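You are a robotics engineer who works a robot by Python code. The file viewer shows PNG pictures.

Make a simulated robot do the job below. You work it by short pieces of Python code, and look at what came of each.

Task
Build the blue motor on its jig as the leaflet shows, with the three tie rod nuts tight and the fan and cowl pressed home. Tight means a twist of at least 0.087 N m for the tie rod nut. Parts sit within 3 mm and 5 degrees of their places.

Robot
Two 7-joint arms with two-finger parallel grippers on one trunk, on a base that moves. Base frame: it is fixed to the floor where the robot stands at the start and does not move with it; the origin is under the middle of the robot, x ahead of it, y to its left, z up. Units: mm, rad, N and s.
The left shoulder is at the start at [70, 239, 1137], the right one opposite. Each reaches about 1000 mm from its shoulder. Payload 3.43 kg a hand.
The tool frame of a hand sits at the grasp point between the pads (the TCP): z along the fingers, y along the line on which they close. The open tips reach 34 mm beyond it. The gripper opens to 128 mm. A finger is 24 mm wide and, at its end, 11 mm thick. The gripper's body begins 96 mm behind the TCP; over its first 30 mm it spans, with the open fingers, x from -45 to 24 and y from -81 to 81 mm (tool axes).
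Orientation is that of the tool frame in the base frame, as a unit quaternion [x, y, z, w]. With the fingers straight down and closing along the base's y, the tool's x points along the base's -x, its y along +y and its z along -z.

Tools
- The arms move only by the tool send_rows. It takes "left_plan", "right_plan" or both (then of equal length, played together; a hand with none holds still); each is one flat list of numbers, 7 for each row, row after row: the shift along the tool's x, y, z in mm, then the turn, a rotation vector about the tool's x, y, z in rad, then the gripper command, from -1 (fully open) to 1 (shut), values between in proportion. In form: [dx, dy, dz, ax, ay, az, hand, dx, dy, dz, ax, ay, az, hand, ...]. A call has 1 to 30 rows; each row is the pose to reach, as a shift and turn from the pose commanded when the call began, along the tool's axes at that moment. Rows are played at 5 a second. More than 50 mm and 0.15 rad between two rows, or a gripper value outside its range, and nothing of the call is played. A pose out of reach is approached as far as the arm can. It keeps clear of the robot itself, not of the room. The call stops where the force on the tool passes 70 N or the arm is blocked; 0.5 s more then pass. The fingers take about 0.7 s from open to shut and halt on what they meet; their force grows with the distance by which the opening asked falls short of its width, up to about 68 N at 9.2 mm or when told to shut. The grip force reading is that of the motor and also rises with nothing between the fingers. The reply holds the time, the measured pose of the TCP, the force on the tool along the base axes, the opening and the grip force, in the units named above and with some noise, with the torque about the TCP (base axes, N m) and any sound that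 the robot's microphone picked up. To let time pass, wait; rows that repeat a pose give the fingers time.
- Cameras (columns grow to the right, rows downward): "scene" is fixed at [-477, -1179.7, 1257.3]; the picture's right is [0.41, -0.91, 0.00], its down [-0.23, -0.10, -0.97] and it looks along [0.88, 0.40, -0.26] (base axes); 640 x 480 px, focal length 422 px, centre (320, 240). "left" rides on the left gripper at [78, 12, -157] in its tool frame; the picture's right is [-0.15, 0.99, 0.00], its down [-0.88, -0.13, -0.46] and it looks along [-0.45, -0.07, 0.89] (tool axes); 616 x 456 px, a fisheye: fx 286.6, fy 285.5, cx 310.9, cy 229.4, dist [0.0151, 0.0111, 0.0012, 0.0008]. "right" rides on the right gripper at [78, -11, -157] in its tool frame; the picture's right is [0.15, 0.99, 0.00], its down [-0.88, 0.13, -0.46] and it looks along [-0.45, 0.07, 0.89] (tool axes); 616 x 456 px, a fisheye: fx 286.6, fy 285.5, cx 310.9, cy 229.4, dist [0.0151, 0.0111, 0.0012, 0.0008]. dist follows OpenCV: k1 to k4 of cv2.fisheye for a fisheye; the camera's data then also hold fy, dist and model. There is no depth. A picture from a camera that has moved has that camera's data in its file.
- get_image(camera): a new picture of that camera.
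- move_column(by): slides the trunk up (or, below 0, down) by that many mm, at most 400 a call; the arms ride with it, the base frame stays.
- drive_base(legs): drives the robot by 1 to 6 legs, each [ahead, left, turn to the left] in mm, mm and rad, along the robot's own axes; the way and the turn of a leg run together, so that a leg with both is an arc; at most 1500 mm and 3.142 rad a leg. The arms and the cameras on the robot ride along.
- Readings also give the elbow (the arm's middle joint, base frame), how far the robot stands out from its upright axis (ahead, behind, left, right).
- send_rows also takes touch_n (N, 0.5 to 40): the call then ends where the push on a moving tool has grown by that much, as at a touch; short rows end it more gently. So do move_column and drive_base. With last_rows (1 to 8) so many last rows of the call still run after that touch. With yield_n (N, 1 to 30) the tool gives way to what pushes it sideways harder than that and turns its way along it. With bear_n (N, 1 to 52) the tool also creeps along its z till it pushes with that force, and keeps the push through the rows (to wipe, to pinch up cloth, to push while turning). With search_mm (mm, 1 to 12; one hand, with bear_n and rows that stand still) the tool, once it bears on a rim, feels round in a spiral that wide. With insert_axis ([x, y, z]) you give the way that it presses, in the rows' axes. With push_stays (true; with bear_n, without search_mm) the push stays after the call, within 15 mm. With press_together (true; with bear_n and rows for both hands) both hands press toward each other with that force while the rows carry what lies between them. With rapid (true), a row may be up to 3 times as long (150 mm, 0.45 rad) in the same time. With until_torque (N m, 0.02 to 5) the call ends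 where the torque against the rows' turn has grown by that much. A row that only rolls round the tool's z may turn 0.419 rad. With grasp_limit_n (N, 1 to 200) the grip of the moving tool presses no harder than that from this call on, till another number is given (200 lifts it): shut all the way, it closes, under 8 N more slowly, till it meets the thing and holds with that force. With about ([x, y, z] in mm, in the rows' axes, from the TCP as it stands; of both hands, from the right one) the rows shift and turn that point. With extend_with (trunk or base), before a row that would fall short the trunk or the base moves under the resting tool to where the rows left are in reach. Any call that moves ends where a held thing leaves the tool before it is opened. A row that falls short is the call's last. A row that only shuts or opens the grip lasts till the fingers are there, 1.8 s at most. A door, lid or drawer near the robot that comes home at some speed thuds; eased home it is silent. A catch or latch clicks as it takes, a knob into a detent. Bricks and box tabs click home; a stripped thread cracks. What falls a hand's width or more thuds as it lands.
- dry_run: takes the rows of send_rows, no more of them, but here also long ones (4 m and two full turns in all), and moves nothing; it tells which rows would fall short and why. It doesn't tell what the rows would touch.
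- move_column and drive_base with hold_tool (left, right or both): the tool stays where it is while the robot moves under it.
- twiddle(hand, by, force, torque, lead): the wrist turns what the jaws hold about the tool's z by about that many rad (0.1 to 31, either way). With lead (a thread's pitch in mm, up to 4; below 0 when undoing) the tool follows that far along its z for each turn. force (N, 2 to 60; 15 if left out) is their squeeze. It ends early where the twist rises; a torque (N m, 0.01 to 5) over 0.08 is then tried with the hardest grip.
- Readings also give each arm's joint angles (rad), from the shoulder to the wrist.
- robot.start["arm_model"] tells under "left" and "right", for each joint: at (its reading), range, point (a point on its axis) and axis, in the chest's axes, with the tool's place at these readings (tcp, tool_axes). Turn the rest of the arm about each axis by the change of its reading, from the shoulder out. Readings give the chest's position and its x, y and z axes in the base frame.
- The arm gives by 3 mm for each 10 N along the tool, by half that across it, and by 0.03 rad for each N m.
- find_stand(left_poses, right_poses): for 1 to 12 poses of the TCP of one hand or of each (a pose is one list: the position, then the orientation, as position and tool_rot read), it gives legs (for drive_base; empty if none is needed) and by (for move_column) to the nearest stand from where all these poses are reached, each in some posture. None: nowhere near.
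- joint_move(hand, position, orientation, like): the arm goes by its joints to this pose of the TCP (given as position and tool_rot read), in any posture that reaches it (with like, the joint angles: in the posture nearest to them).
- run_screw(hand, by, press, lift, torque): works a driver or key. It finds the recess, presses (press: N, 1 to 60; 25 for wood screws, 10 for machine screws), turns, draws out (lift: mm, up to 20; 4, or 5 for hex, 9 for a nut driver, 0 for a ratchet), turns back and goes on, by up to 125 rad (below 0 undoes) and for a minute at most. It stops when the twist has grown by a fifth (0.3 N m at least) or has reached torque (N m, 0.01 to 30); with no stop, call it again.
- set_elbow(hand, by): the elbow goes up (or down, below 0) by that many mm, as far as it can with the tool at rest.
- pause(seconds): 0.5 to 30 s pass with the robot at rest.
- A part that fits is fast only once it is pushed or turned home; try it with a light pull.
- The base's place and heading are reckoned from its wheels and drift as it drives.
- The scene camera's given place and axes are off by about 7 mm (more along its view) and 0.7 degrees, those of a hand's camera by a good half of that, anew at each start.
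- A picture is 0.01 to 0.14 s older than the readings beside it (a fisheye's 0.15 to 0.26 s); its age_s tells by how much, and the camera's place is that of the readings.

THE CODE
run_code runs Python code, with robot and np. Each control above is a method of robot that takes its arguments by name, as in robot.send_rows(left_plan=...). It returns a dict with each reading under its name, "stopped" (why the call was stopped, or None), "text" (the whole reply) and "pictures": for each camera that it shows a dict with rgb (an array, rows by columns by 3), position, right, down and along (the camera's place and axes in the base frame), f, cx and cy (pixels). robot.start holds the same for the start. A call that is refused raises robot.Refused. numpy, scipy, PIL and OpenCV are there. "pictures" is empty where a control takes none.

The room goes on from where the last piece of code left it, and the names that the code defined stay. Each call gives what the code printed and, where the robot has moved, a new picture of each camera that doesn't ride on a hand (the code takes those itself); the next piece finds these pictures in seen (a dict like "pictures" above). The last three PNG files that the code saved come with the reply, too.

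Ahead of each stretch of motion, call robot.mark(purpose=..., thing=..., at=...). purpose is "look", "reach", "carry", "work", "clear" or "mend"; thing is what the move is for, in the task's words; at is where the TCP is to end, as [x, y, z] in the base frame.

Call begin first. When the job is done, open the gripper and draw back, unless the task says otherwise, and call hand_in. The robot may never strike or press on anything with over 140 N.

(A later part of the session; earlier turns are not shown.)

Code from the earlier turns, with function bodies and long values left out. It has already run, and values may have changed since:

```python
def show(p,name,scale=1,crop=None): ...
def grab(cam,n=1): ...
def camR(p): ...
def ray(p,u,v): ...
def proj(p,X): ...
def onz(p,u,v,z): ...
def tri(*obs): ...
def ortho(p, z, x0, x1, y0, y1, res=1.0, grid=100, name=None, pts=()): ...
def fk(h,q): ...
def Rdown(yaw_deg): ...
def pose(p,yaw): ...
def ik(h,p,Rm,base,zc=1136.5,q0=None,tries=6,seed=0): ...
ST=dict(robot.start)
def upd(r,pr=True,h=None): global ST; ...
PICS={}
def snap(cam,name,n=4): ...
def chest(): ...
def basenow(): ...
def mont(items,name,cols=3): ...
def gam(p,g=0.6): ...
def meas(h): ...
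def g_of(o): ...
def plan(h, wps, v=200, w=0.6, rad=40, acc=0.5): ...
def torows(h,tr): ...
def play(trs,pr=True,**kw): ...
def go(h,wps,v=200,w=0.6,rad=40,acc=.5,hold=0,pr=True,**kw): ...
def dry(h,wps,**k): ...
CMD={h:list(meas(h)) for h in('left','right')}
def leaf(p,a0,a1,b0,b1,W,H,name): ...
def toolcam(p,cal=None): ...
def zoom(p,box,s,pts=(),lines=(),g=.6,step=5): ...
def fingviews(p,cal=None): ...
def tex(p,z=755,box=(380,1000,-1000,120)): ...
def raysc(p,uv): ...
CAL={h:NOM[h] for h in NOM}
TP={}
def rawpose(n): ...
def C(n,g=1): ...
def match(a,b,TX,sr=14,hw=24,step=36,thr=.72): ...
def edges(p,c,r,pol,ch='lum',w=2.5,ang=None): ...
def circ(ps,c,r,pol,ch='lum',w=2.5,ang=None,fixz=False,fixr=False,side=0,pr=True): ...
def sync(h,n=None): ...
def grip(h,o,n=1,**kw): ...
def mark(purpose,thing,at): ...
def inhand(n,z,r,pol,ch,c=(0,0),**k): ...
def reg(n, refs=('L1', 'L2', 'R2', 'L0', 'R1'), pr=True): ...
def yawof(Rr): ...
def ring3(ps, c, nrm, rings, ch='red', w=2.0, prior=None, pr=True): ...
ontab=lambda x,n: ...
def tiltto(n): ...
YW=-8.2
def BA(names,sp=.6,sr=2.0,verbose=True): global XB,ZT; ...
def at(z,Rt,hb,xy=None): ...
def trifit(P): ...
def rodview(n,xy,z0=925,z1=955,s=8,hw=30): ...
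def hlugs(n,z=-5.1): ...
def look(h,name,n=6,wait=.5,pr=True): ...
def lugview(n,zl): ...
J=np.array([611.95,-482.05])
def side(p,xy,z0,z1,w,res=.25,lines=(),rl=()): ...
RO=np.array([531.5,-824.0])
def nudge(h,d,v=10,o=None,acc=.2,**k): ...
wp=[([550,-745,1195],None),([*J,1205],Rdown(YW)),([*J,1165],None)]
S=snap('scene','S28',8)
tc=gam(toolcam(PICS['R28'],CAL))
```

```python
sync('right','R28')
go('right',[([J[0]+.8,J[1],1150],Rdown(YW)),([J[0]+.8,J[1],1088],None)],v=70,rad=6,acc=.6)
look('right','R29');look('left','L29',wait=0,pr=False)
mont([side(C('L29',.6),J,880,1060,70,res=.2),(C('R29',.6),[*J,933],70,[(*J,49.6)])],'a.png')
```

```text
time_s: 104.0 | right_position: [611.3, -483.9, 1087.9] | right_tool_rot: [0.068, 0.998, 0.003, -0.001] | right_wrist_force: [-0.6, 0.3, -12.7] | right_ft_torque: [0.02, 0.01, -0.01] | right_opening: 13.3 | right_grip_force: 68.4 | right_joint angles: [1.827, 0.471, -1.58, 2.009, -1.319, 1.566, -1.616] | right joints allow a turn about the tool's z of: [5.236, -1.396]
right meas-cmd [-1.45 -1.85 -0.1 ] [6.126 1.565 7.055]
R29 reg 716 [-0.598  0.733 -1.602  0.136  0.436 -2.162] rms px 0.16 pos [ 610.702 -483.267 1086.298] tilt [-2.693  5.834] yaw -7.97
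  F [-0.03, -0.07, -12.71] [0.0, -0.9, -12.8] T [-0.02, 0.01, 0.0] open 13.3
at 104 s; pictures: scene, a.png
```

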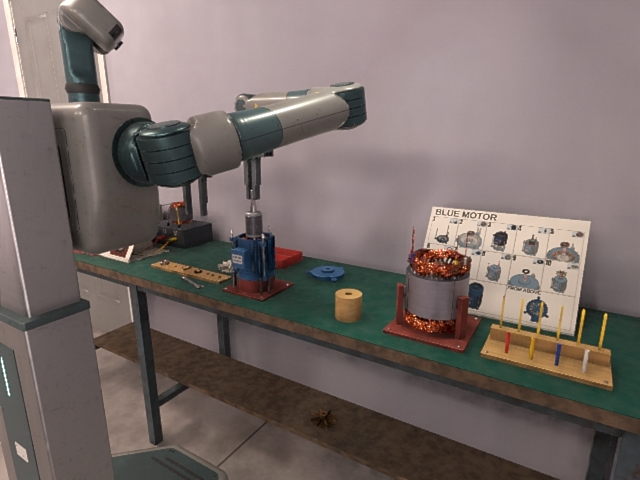

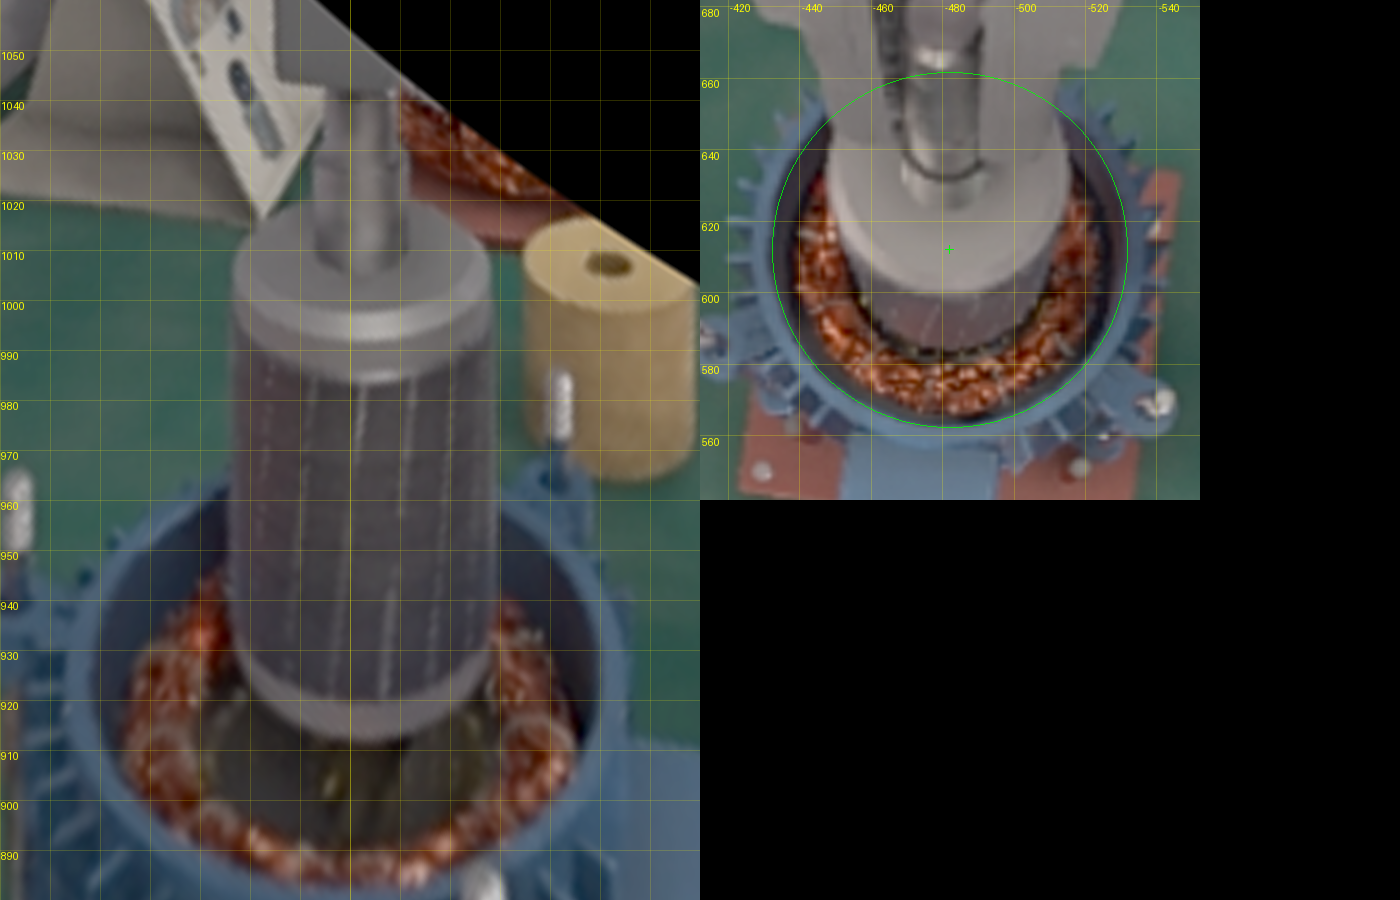

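```python
p0=CMD['right'][0]
r=go('right',[(p0+[2.6,.5,-7],None),(p0+[2.6,.5,-102],None)],v=22,rad=3,acc=.3,touch_n=7)
look('right','R30');look('left','L30',wait=0,pr=False)
mont([side(C('L30',.6),J,880,1060,70,res=.2),(C('R30',.6),[*J,933],70,[(*J,49.6)])],'a.png')
```

```text
time_s: 109.9 | right_position: [613.2, -483.1, 995.5] | right_tool_rot: [0.068, 0.998, 0.003, -0.002] | right_wrist_force: [-0.3, -0.1, -12.0] | right_ft_torque: [-0.05, -0.1, 0.01] | right_opening: 13.3 | right_grip_force: 68.1 | right_joint angles: [1.691, 0.466, -1.67, 2.037, -1.497, 1.477, -1.588] | right joints allow a turn about the tool's z of: [4.538, -1.396] | stopped in row 25 (right hand): the force on the tool changed by as much as was asked; the commanded pose now lies on the row's line, as far along as the tool got
right meas-cmd [-2.15 -1.55  9.5 ] [6.269 3.56  7.055]
STOPPED stopped in row 25 (right hand): the force on the tool changed by as much as was asked; the commanded pose now lies on the row's line, as far along as the tool got
R30 reg 718 [ 0.301  0.769 -2.306 -0.127 -0.749 -1.173] rms px 0.18 pos [ 613.301 -482.031  993.194] tilt [-0.895  3.592] yaw -7.94
  F [0.29, -0.52, -11.98] [0.2, -0.2, -12.5] T [-0.07, -0.04, 0.01] open 13.3
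at 110 s; pictures: scene, a.png
```

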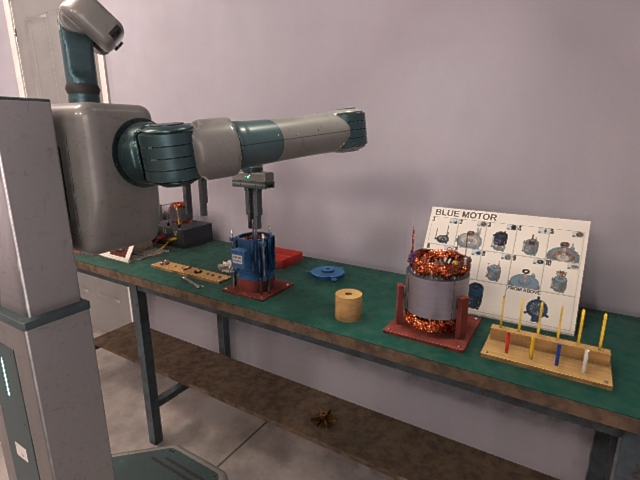

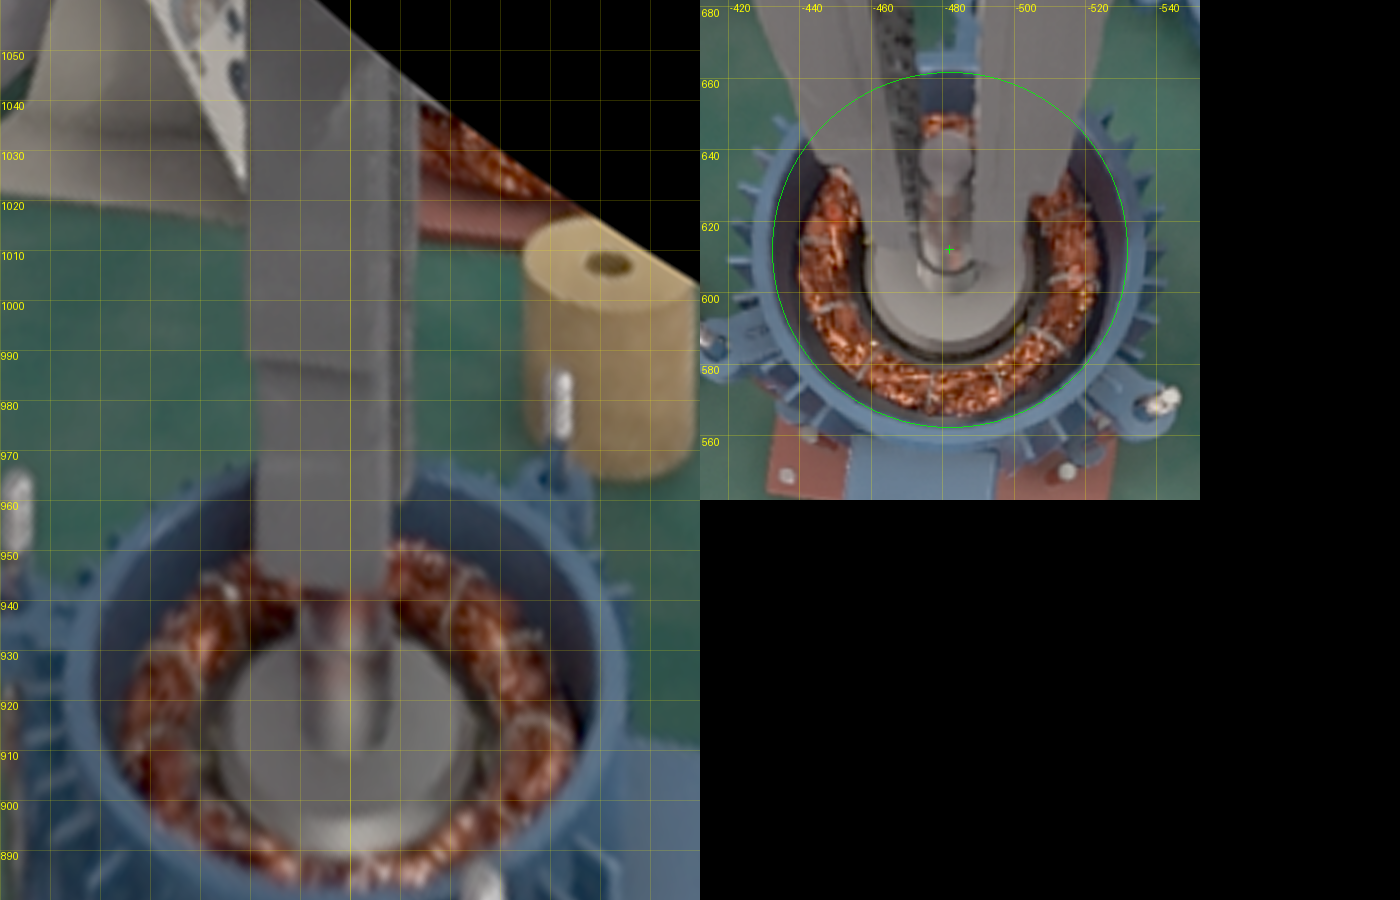

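```python
mark('work','rotor',[*J,993])
nudge('right',[0,0,-7],v=12)
zs=ST['right_position'][2];print(zs)
B2=circ(['L0','L1','L4','L6','L7','L17','L26'],[674.5,-40.5,775],14.7,-1,'red')
TS=circ(['L1','L2','L7','R1','R2','R29','R30'],[809,-646,781],7.7,1,'lum')
mont([(C(n,.6),[*TS[:2],773],90,[(*TS[:2],57),(*TS[:2],72)]) for n in('R30','R1','L4')]+[(C(n,.6),[654,-160,769],30) for n in('L30','L17','L6')],'a.png')
mont([side(C('L4',.6),TS[:2],740,820,90,res=.2),side(gam(PICS['S28']),TS[:2],740,820,90,res=.2)],'b.png',1)
```

```text
time_s: 111.3 | right_position: [613.8, -481.1, 994.5] | right_tool_rot: [0.069, 0.998, 0.0, 0.0] | right_wrist_force: [-0.7, -0.6, 2.9] | right_ft_torque: [-0.17, 0.07, -0.06] | right_opening: 13.3 | right_grip_force: 68.3 | right_joint angles: [1.689, 0.463, -1.672, 2.035, -1.501, 1.48, -1.588] | right joints allow a turn about the tool's z of: [4.538, -1.396]
right meas-cmd [0.6 2.  6. ] [0.   0.   5.06]
994.5
circle [674.321 -40.98  775.374  14.626] mad 0.17 608
circle [ 811.556 -648.633  783.031    7.456] mad 0.32 632
at 111 s; pictures: scene, a.png, b.png
```

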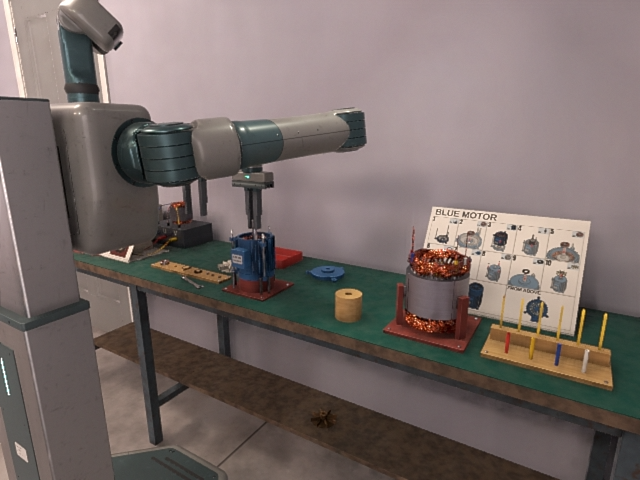

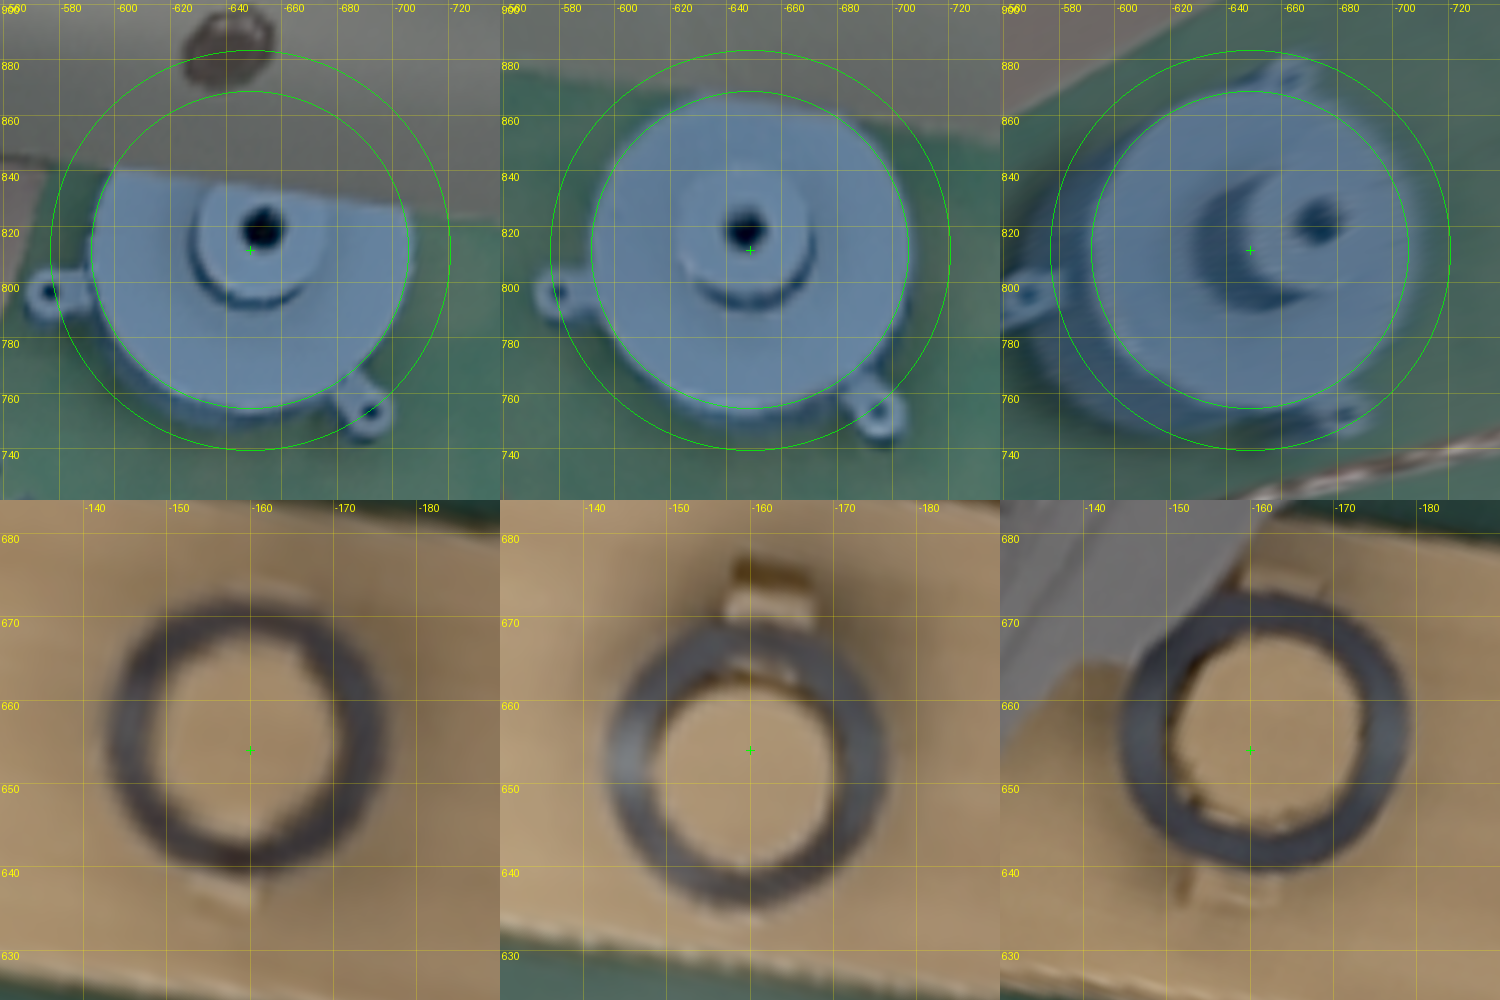

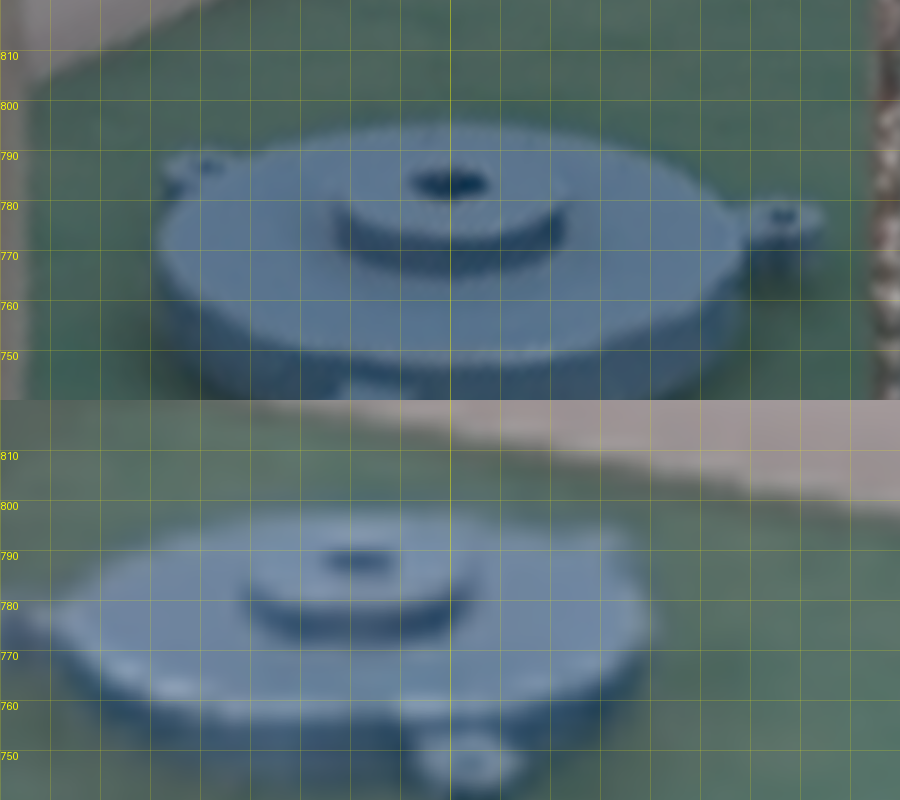

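```python
sync('left','L30')
mark('clear','rotor',[650,-720,1020])
p0=CMD['right'][0]
play({'right':[(p0+[0,0,1],CMD['right'][1],24)]*2},pr=False)
tr=plan('right',[(p0+[0,0,45],None,40),(p0+[0,0,85],None,50),([650,-720,1025],None,60)],rad=[1,35],v=160)
tl=plan('left',[([674.3,-50,900],Rdown(YW),50),([674.3,-41,830],None,48)],rad=60,v=160)
mark('reach','upper bearing',[674.3,-41,804.5])
play({'left':tl,'right':tr})
look('left','L31');look('right','R31',wait=0)
mont([(C('L31',.6),B2[:3],40,[(*B2[:2],14.7)]),side(C('R31',.6),J,900,1000,50,res=.2),(C('R31',.6),[*J,985],25,[(*J,7)])],'a.png')
```

```text
time_s: 116.8 | left_position: [674.9, -42.6, 831.4] | left_tool_rot: [0.073, 0.997, 0.0, 0.001] | left_wrist_force: [0.6, 0.0, 0.2] | left_ft_torque: [-0.02, 0.02, 0.03] | left_opening: 49.4 | left_grip_force: 0.1 | left_joint angles: [1.321, 1.138, -1.676, 2.012, -1.819, 1.318, -2.225] | right_position: [652.2, -718.5, 1023.9] | right_tool_rot: [0.068, 0.998, 0.0, -0.001] | right_wrist_force: [0.2, 0.3, 0.7] | right_ft_torque: [-0.03, 0.01, 0.03] | right_opening: 58.6 | right_grip_force: 0.0 | right_joint angles: [1.717, 0.902, -1.648, 1.885, -1.475, 1.58, -2.175] | left joints allow a turn about the tool's z of: [0.698, -5.236] | right joints allow a turn about the tool's z of: [5.236, -0.698]
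left meas-cmd [ 0.6 -1.6  1.4] [-0.143 -1.996 -3.061]
right meas-cmd [ 2.2  1.5 -1.1] [0.143 1.994 7.055]
L31 reg 150 [-0.49   1.077 -0.552  0.792 -0.69  -0.148] rms px 0.33 pos [674.31  -41.623 830.848] tilt [1.95 1.03] yaw -8.39
  F [0.37, 0.08, -0.04] [-0.4, 0.0, -0.3] T [0.0, -0.01, -0.01] open 49.4
R31 reg 532 [-1.687 -0.21  -1.56   1.193  2.239 -1.315] rms px 0.22 pos [ 650.513 -718.61  1022.14 ] tilt [-4.082 -0.397] yaw -7.89
  F [-0.1, -0.17, 0.02] [-0.1, 0.4, 0.3] T [0.02, 0.02, 0.04] open 58.6
at 117 s; pictures: scene, a.png
```

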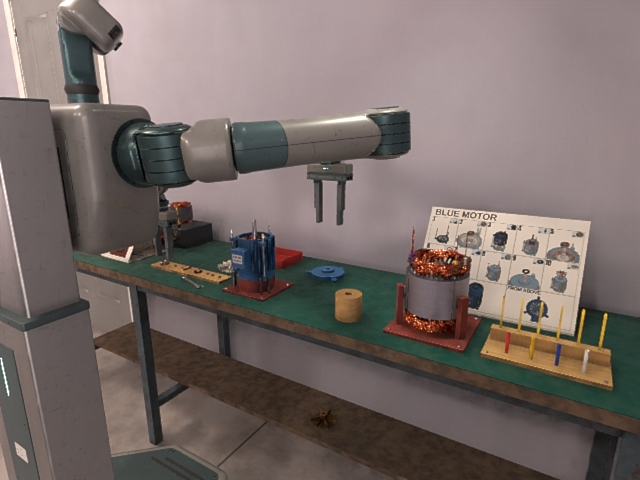

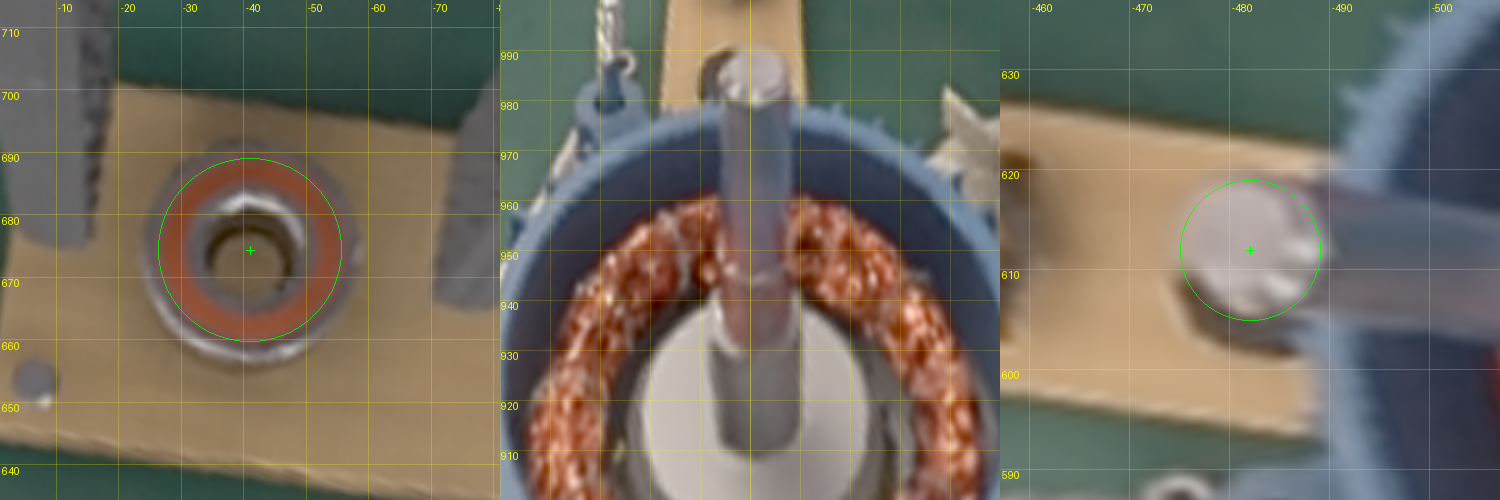

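```python
p0=CMD['left'][0]
r=go('left',[(p0+[0,.6,-15],None,44),(p0+[0,.6,-33],None,44)],v=22,rad=4,acc=.3,touch_n=3)
grip('left',0,grasp_limit_n=27)
look('left','L32')
tc=toolcam(PICS['L32'],CAL);ring3([tc],[0,0,28],[0,0,1],[(14.73,-1),(10.57,1)]);inhand('L32',TP['L32'][0][2]-775.3,14.7,-1,'red')
mont([(gam(tc),[0,0,28],40)],'a.png')
```

```text
time_s: 119.7 | left_position: [673.0, -42.8, 804.2] | left_tool_rot: [0.072, 0.997, 0.0, -0.001] | left_wrist_force: [0.8, 0.6, 0.0] | left_ft_torque: [-0.03, -0.03, 0.0] | left_opening: 43.2 | left_grip_force: 0.0 | left_joint angles: [1.274, 1.119, -1.686, 1.983, -1.854, 1.276, -2.225] | left joints allow a turn about the tool's z of: [0.698, -5.236] | stopped in row 10 (left hand): the force on the tool changed by as much as was asked; the commanded pose now lies on the row's line, as far along as the tool got
left meas-cmd [-1.3 -2.4  7.2] [ 0.143  1.996 -1.066]
STOPPED stopped in row 10 (left hand): the force on the tool changed by as much as was asked; the commanded pose now lies on the row's line, as far along as the tool got
time_s: 120.8 | left_position: [674.3, -42.6, 803.8] | left_tool_rot: [0.072, 0.997, 0.001, -0.001] | left_wrist_force: [1.0, 1.5, 0.1] | left_mean force: [0.37, 0.77, 0.58] | left_ft_torque: [0.0, -0.02, -0.01] | left_opening: 33.8 | left_grip_force: 26.7 | left_joint angles: [1.274, 1.117, -1.686, 1.979, -1.854, 1.278, -2.225] | left joints allow a turn about the tool's z of: [0.698, -5.236]
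left meas-cmd [ 1.3  0.2 -0.4] [ 2.139  1.853 -1.066]
L32 reg 134 [-0.277  0.061 -0.175 -0.662 -0.264 -0.816] rms px 0.36 pos [674.023 -42.539 803.625] tilt [-3.632  2.264] yaw -8.42
  F [0.73, 0.95, 0.23] [0.2, 0.6, 0.6] T [0.02, -0.03, -0.04] open 33.5
ring [ 2.167 -0.351 28.541] [ 0.009 -0.006  1.   ] tilt 0.6 mad 0.10
circle [ 2.348 -0.371 28.325 14.671] mad 0.09 92
at 121 s; pictures: scene, a.png
```

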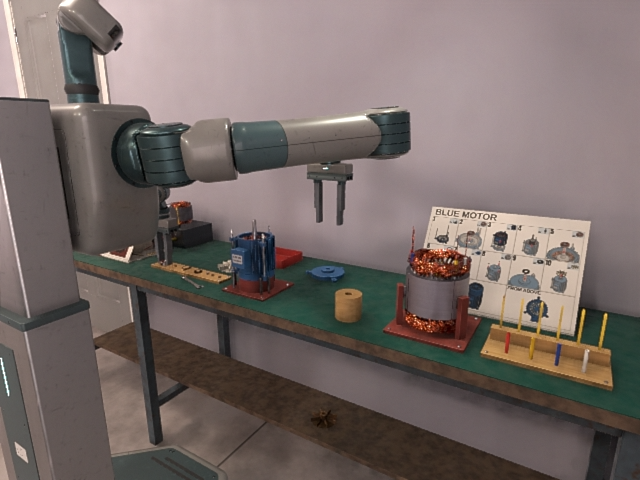

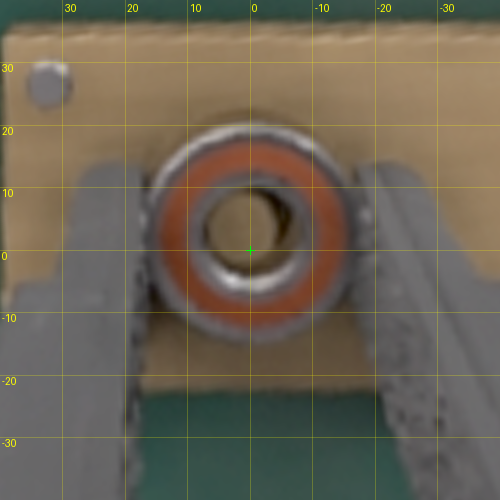

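```python
sync('left','L32');hb=np.array([2.3,-.37,39.3]);Rt=Rdown(YW);p0=CMD['left'][0]
mark('carry','upper bearing',at(937,Rt,hb))
go('left',[(p0+[0,0,25],None),([665,-90,960],Rt),(at(1025,Rt,hb)+[6,45,0],None),(at(1015,Rt,hb),None),(at(993,Rt,hb),None)],v=160,rad=[10,90,20,12],acc=.7)
look('left','L33');look('right','R33',wait=0,pr=False)
tc=toolcam(PICS['L33'],CAL);ring3([tc],[2,0,28],[0,0,1],[(14.73,-1),(10.57,1)]);inhand('L33',28.3,14.7,-1,'red',c=(2,0))
print('bottom',TP['L33'][0]+TP['L33'][1].apply(hb))
mont([(C('L33',.6),[*J,985.5],30,[(*J,7)]),side(C('R33',.6),J,950,1030,40,res=.16)],'a.png')
```

```text
time_s: 126.8 | left_position: [616.2, -482.7, 1033.8] | left_tool_rot: [0.069, 0.998, 0.0, 0.0] | left_wrist_force: [-0.5, 0.1, 0.1] | left_ft_torque: [-0.01, -0.01, -0.01] | left_opening: 33.5 | left_grip_force: 26.3 | left_joint angles: [1.658, 0.155, -1.518, 1.805, -1.477, 1.614, -1.477] | left joints allow a turn about the tool's z of: [1.396, -4.538]
left meas-cmd [ 1.921 -0.688  1.5  ] [0.   0.   5.06]
L33 reg 750 [-1.206  0.564 -0.567  0.336  0.823 -0.349] rms px 0.18 pos [ 614.994 -482.236 1033.233] tilt [0.157 1.626] yaw -7.91
  F [0.12, 0.32, -0.56] [0.0, 0.0, -0.2] T [-0.01, 0.0, 0.0] open 33.5
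ring [ 1.874 -0.401 29.002] [-0.016  0.007  1.   ] tilt 1.0 mad 0.10
circle [ 2.197 -0.441 28.3   14.672] mad 0.10 92
bottom [ 612.671 -482.222  993.933]
at 127 s; pictures: scene, a.png
```

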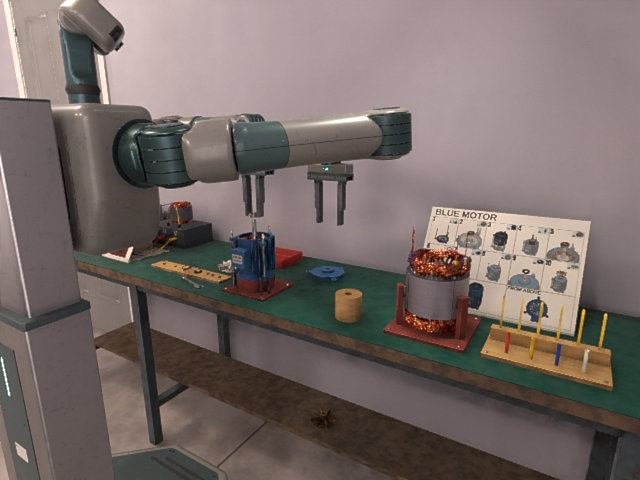

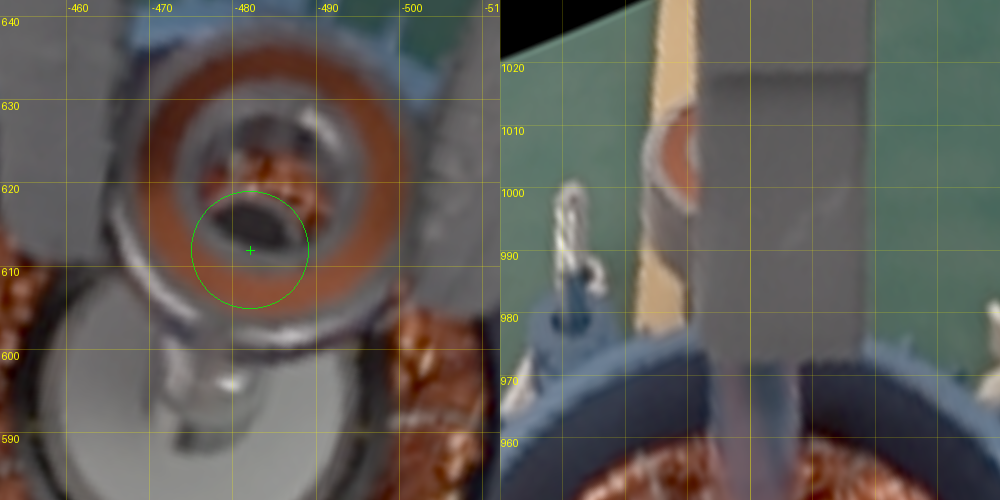

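```python
p0=CMD['left'][0]
r=go('left',[(p0+[-.2,.3,-4],None),(p0+[-.2,.3,-63],None)],v=20,rad=2,acc=.3,touch_n=5)
look('left','L34');look('right','R34',wait=0,pr=False)
tc=toolcam(PICS['L34'],CAL);inhand('L34',28.3,14.7,-1,'red',c=(2,0))
print('bottom',TP['L34'][0]+TP['L34'][1].apply(hb))
mont([(C('L34',.6),[*J,948],40,[(*J,14.7)]),side(C('R34',.6),J,910,1000,45,res=.18)],'a.png')
```

```text
time_s: 130.8 | left_position: [615.8, -482.2, 986.4] | left_tool_rot: [0.069, 0.998, 0.0, 0.002] | left_wrist_force: [3.1, -1.0, -1.9] | left_ft_torque: [-0.04, -0.13, 0.03] | left_opening: 33.5 | left_grip_force: 25.9 | left_joint angles: [1.593, 0.159, -1.567, 1.82, -1.555, 1.571, -1.468] | left joints allow a turn about the tool's z of: [1.396, -4.538] | stopped in row 15 (left hand): the force on the tool changed by as much as was asked; the commanded pose now lies on the row's line, as far along as the tool got
left meas-cmd [ 1.721 -0.488 17.1  ] [-0.286 -3.988  5.06 ]
STOPPED stopped in row 15 (left hand): the force on the tool changed by as much as was asked; the commanded pose now lies on the row's line, as far along as the tool got
L34 reg 711 [-1.05   0.79   0.062  0.243  0.729  0.229] rms px 0.18 pos [ 614.75  -481.41   986.562] tilt [ 3.093 -0.137] yaw -7.87
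  F [3.39, -1.19, -1.49] [3.3, -1.4, -0.8] T [-0.03, -0.1, -0.02] open 33.5
circle [ 2.235 -0.425 28.3   14.615] mad 0.09 71
bottom [ 612.542 -481.467  947.255]
at 131 s; pictures: scene, a.png
```

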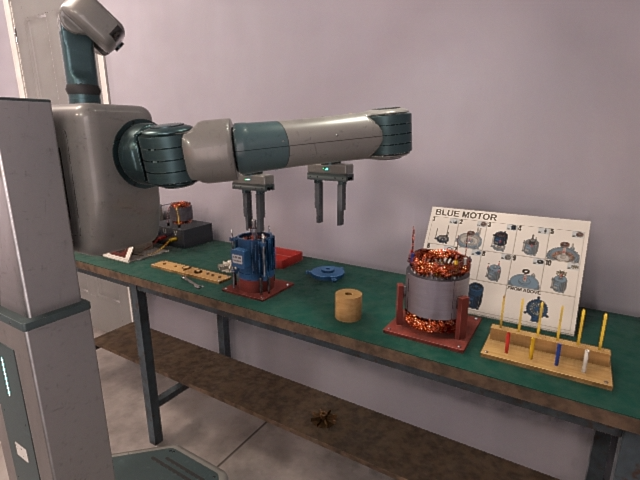

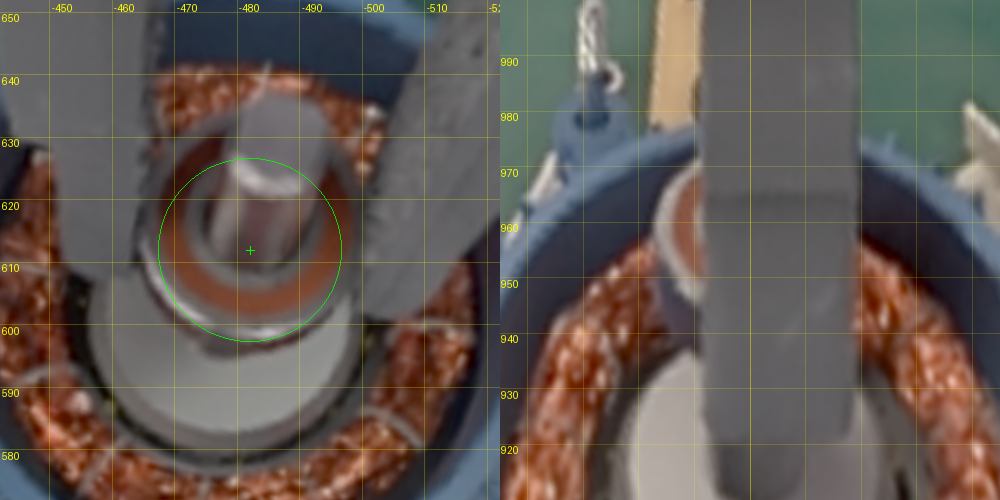

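```python
mark('work','upper bearing',at(936.5,Rt,hb))
p0=CMD['left'][0]
r=go('left',[(p0+[.7,-.25,-.5],None),(p0+[.7,-.25,-17],None)],v=10,rad=.5,acc=.3,touch_n=14)
look('left','L35');look('right','R35',wait=0,pr=False)
tc=toolcam(PICS['L35'],CAL);inhand('L35',28.3,14.7,-1,'red',c=(2,0))
print('bottom',TP['L35'][0]+TP['L35'][1].apply(hb))
mont([(C('L35',.6),[*J,948],40,[(*J,14.7)]),side(C('R35',.6),J,910,1000,45,res=.18)],'a.png')
```

```text
time_s: 133.7 | left_position: [616.5, -481.8, 975.1] | left_tool_rot: [0.069, 0.998, 0.0, 0.001] | left_wrist_force: [2.0, -1.6, 7.1] | left_ft_torque: [-0.02, -0.01, -0.03] | left_opening: 33.5 | left_grip_force: 26.1 | left_joint angles: [1.574, 0.159, -1.581, 1.815, -1.576, 1.559, -1.473] | left joints allow a turn about the tool's z of: [1.396, -4.538]
left meas-cmd [0.   0.65 5.7 ] [-0.143 -1.994  5.06 ]
L35 reg 684 [-1.261  0.639 -0.503 -0.393  0.518  1.298] rms px 0.19 pos [ 615.239 -481.261  974.597] tilt [ 1.44  -0.365] yaw -7.88
  F [2.03, -1.02, 7.36] [1.3, -0.8, 7.6] T [-0.02, 0.02, 0.01] open 33.5
circle [ 2.184 -0.461 28.3   14.657] mad 0.17 76
bottom [ 612.966 -481.326  935.294]
at 134 s; pictures: scene, a.png
```

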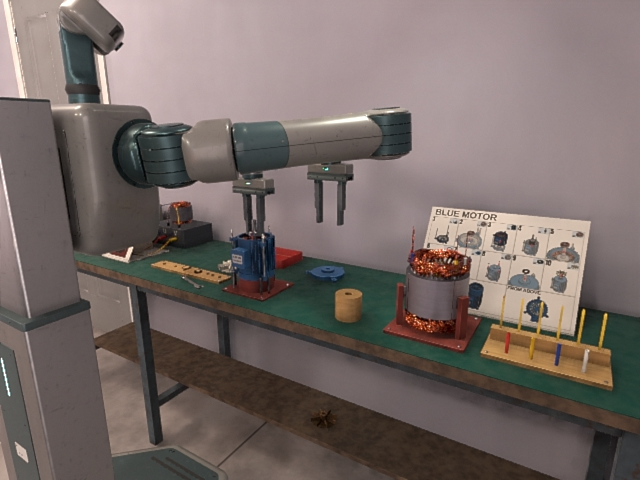

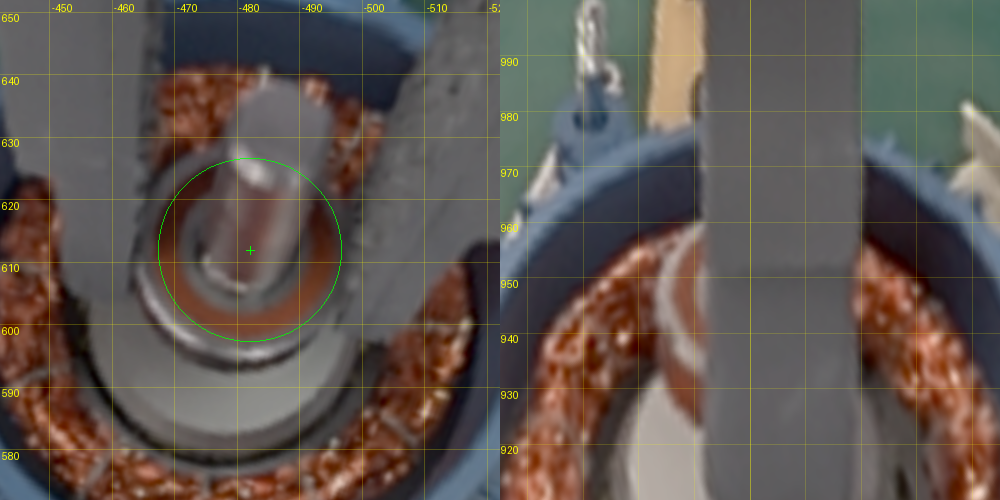

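```python
WW=circ(['L0','L1','L4','L6','L17','L30','L31','L32'],[655,-160,771],16.8,1,'R',w=2.5)
mark('clear','upper bearing',[*J,1040])
p0=CMD['left'][0]
play({'left':[(p0+[0,0,3],CMD['left'][1],44)]*2},pr=False)
mark('reach','wave washer',[*WW[:2],808])
go('left',[(p0+[0,0,50],None,46),(p0+[0,0,85],None,46),([650,-190,960],Rdown(YW),44),([*WW[:2],830],None,44)],rad=[1,30,90],v=180)
look('left','L36');look('right','R36',wait=0,pr=False)
WW=circ(['L1','L4','L6','L17','L30','L31','L32','L36'],WW[:3],16.8,1,'R',w=2.5)
mont([(C('L36',.6),WW[:3],30,[(*WW[:2],WW[3])]),side(C('L32',.6),WW[:2],750,795,28,res=.1),side(C('R36',.6),J,910,1000,45,res=.18)],'a.png')
```

```text
circle [ 654.908 -159.832  772.85    16.926] mad 0.18 682
time_s: 139.5 | left_position: [653.4, -159.4, 832.1] | left_tool_rot: [0.069, 0.998, -0.003, 0.001] | left_wrist_force: [-0.9, 0.3, -0.3] | left_ft_torque: [0.01, 0.01, 0.0] | left_opening: 43.5 | left_grip_force: 0.1 | left_joint angles: [1.323, 0.915, -1.681, 2.096, -1.864, 1.379, -1.913] | left joints allow a turn about the tool's z of: [1.047, -5.061]
left meas-cmd [-1.508  0.432  2.1  ] [-6.125 -1.565  5.06 ]
L36 reg 193 [-0.886  1.191 -0.71   0.859  0.263 -0.166] rms px 0.31 pos [ 652.514 -158.309  831.39 ] tilt [ 2.243 -4.293] yaw -7.95
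  F [0.14, -0.02, -0.22] [0.1, 0.6, 0.8] T [0.0, -0.01, 0.02] open 43.5
circle [ 654.945 -159.852  772.855   16.951] mad 0.25 681
at 140 s; pictures: scene, a.png
```

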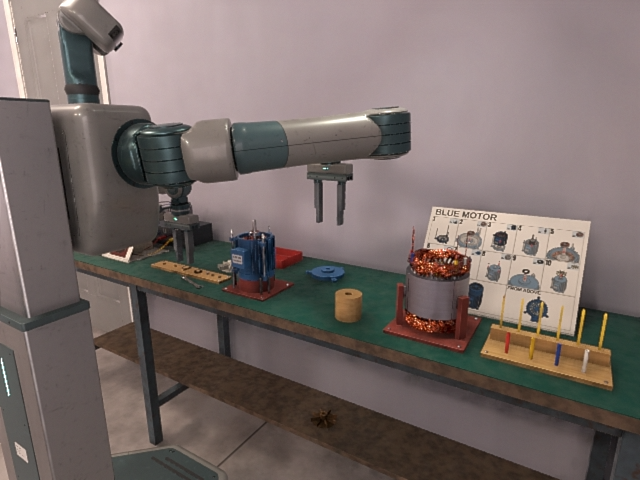

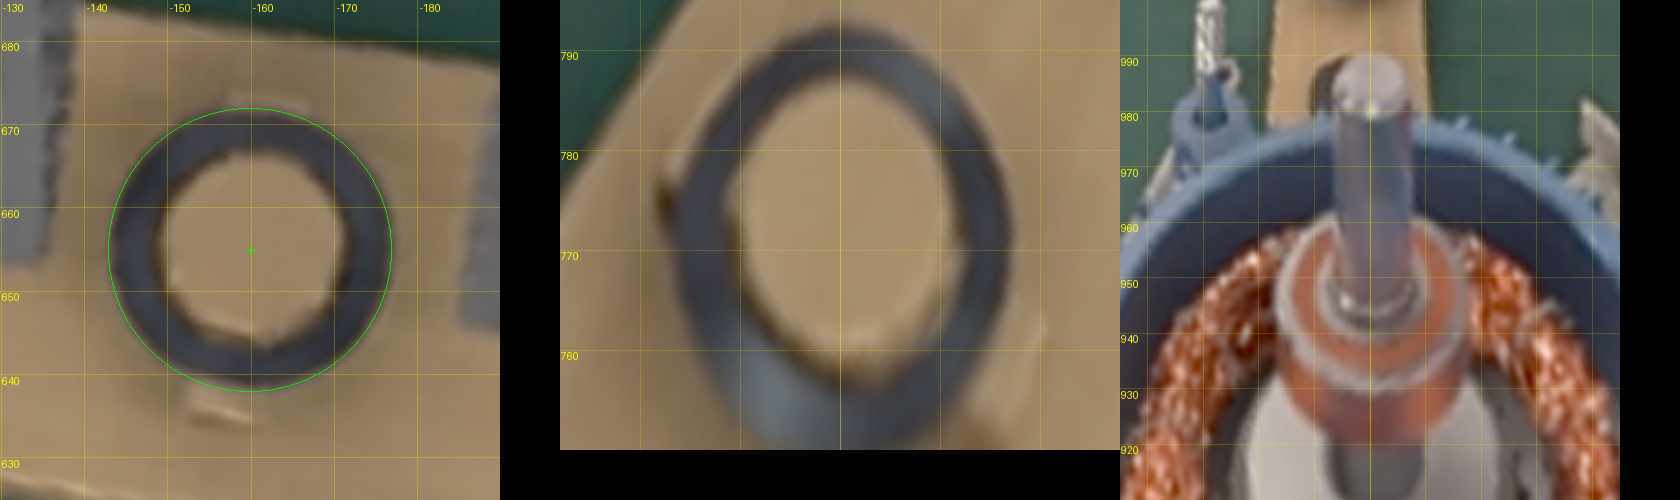

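```python
sync('left','L36')
go('left',[([*WW[:2],820],Rdown(YW),42),([*WW[:2],807],None,42)],v=40,rad=5,acc=.3)
grip('left',0,grasp_limit_n=12)
look('left','L37');zw=TP['L37'][0][2]-772.8;hw=inhand('L37',zw,16.9,1,'R',ang=np.r_[-50:51:3,130:231:3]);inhand('L37',zw,11.8,-1,'R')
mont([(gam(toolcam(PICS['L37'],CAL)),[0,0,zw],35,[(*hw[:2],16.9)])],'a.png')
```

```text
time_s: 141.3 | left_position: [656.0, -161.6, 806.8] | left_tool_rot: [0.07, 0.998, 0.002, -0.003] | left_wrist_force: [0.2, 0.0, 0.1] | left_ft_torque: [0.03, 0.01, -0.03] | left_opening: 43.5 | left_grip_force: 0.0 | left_joint angles: [1.285, 0.888, -1.696, 2.051, -1.897, 1.356, -1.923] | left joints allow a turn about the tool's z of: [1.047, -5.061]
left meas-cmd [ 1.055 -1.748 -0.2  ] [4.417 5.696 3.066]
time_s: 142.3 | left_position: [656.3, -161.7, 807.0] | left_tool_rot: [0.07, 0.998, 0.001, -0.002] | left_wrist_force: [-0.1, 0.3, 0.3] | left_mean force: [0.12, -0.09, 0.19] | left_ft_torque: [0.02, -0.02, -0.04] | left_opening: 33.5 | left_grip_force: 12.2 | left_joint angles: [1.285, 0.89, -1.695, 2.053, -1.901, 1.354, -1.922] | left joints allow a turn about the tool's z of: [1.047, -5.061]
left meas-cmd [ 1.355 -1.848  0.   ] [2.28  3.845 3.066]
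L37 reg 183 [-0.062  1.067 -0.592  0.164 -0.834  0.863] rms px 0.32 pos [ 655.838 -160.933  806.508] tilt [-1.523  3.67 ] yaw -8.02
  F [-0.19, 0.11, -0.09] [-0.6, -0.4, -0.2] T [-0.02, -0.01, 0.02] open 33.5
circle [ 0.575 -0.178 33.708 16.989] mad 0.19 70
circle [ 0.397  0.488 33.708 10.648] mad 0.16 92
at 143 s; pictures: scene, a.png
```

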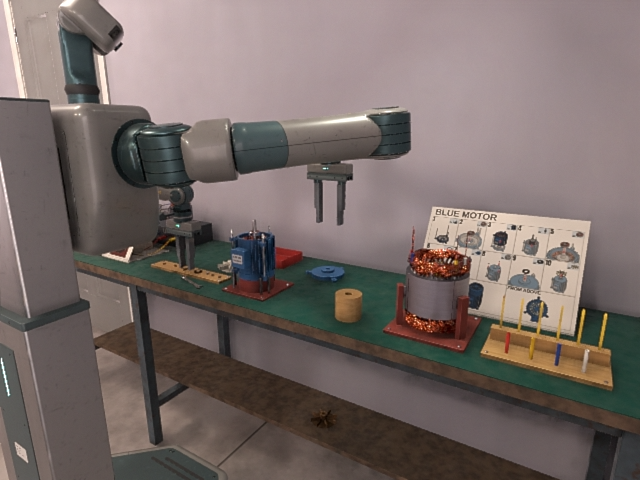

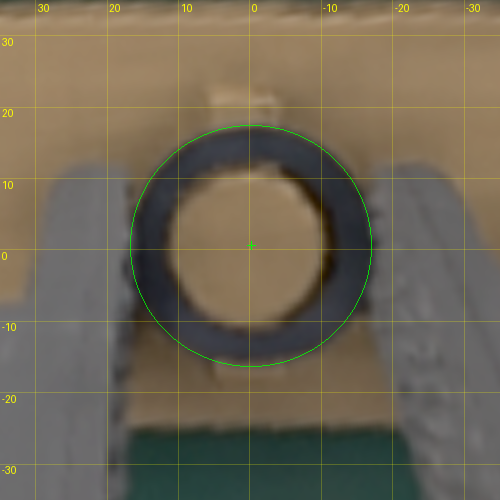

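```python
sync('left','L37');hb=np.array([.55,-.25,34]);Rt=Rdown(YW);p0=CMD['left'][0]
mark('carry','wave washer',at(952,Rt,hb))
go('left',[(p0+[0,0,25],None),([648,-200,965],Rt),(at(1027,Rt,hb)+[6,45,0],None),(at(1018,Rt,hb),None),(at(995,Rt,hb),None)],v=160,rad=[10,90,20,12],acc=.7)
look('left','L38');hw=inhand('L38',zw,16.9,1,'R',ang=np.r_[-50:51:3,130:231:3])
print('washer',TP['L38'][0]+TP['L38'][1].apply(hb))
mont([(gam(toolcam(PICS['L38'],CAL)),[0,0,zw],35,[(*hb[:2],16.9)])],'a.png')
```

```text
time_s: 147.6 | left_position: [612.5, -482.1, 1029.5] | left_tool_rot: [0.073, 0.997, 0.0, 0.002] | left_wrist_force: [-1.2, 0.0, -1.1] | left_ft_torque: [0.02, 0.03, -0.03] | left_opening: 33.5 | left_grip_force: 11.9 | left_joint angles: [1.655, 0.157, -1.522, 1.82, -1.484, 1.609, -1.471] | left joints allow a turn about the tool's z of: [1.396, -4.538]
left meas-cmd [-0.03  -0.219  0.5  ] [-0.286 -3.991 -3.061]
L38 reg 740 [-1.723  0.764  0.244  0.052  1.689  0.514] rms px 0.18 pos [ 610.877 -481.036 1029.744] tilt [2.376 0.155] yaw -8.42
  F [0.1, 0.14, 0.23] [0.2, -0.5, 0.2] T [-0.02, -0.03, 0.0] open 33.5
circle [-0.937 -0.639 33.708 18.331] mad 0.18 58
washer [ 610.377 -481.198  995.742]
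at 148 s; pictures: scene, a.png
```

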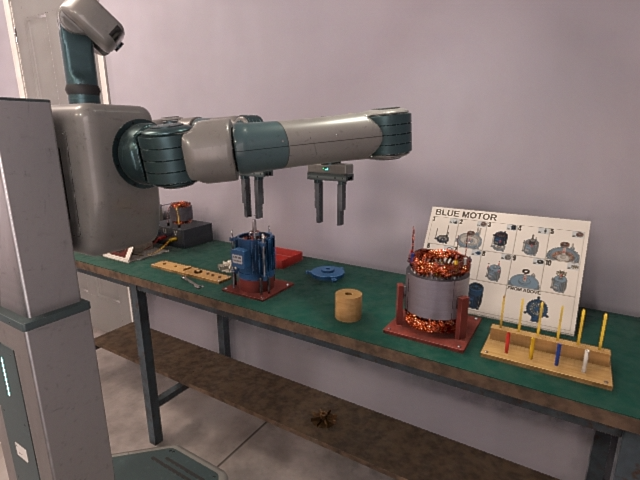

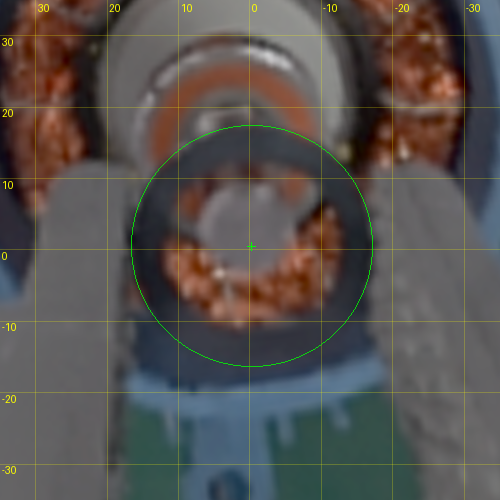

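```python
UB=circ(['L38','R36'],[*J,946.4],14.7,-1,'red',ang=np.arange(95,250,3),w=1.5);circ(['L38'],[*J,946.4],14.7,-1,'red',ang=np.arange(95,250,3),w=1.5,fixz=True,fixr=True);circ(['R36'],[*J,946.4],14.7,-1,'red',w=1.5,fixz=True,fixr=True)
p0=CMD['left'][0];d=np.array([612.3,-481.8])-(TP['L38'][0]+TP['L38'][1].apply(hb))[:2];dz=987-TP['L38'][0][2]
go('left',[(p0+[*d,-6],None),(p0+[*d,dz],None)],v=45,rad=3,acc=.4)
look('left','L39');print('washer',TP['L39'][0]+TP['L39'][1].apply(hb))
mont([(C('L39',.6),[*J,946.4],30,[(612.3,-481.8,17.5)])],'a.png')
```

```text
circle [ 612.815 -481.432  947.603   14.642] mad 0.10 100
circle [ 613.223 -481.54   946.4     14.7  ] mad 0.11 54
circle [ 612.76  -480.124  946.4     14.7  ] mad 0.21 77
time_s: 149.9 | left_position: [612.7, -482.1, 987.8] | left_tool_rot: [0.073, 0.997, 0.0, 0.002] | left_wrist_force: [-0.7, -0.1, 0.1] | left_ft_torque: [-0.01, -0.01, -0.02] | left_opening: 33.5 | left_grip_force: 12.2 | left_joint angles: [1.593, 0.157, -1.569, 1.824, -1.555, 1.571, -1.473] | left joints allow a turn about the tool's z of: [1.396, -4.538]
left meas-cmd [-1.753  0.383  1.544] [-0.286 -3.991 -3.061]
L39 reg 702 [-0.448  0.645 -1.427 -0.302  0.727  0.523] rms px 0.18 pos [ 612.252 -481.455  986.273] tilt [ 3.239 -0.176] yaw -8.41
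  F [-0.13, 0.54, 0.14] [0.0, 0.2, -0.4] T [0.02, -0.01, -0.04] open 33.5
washer [ 611.782 -481.628  952.271]
at 150 s; pictures: scene, a.png
```

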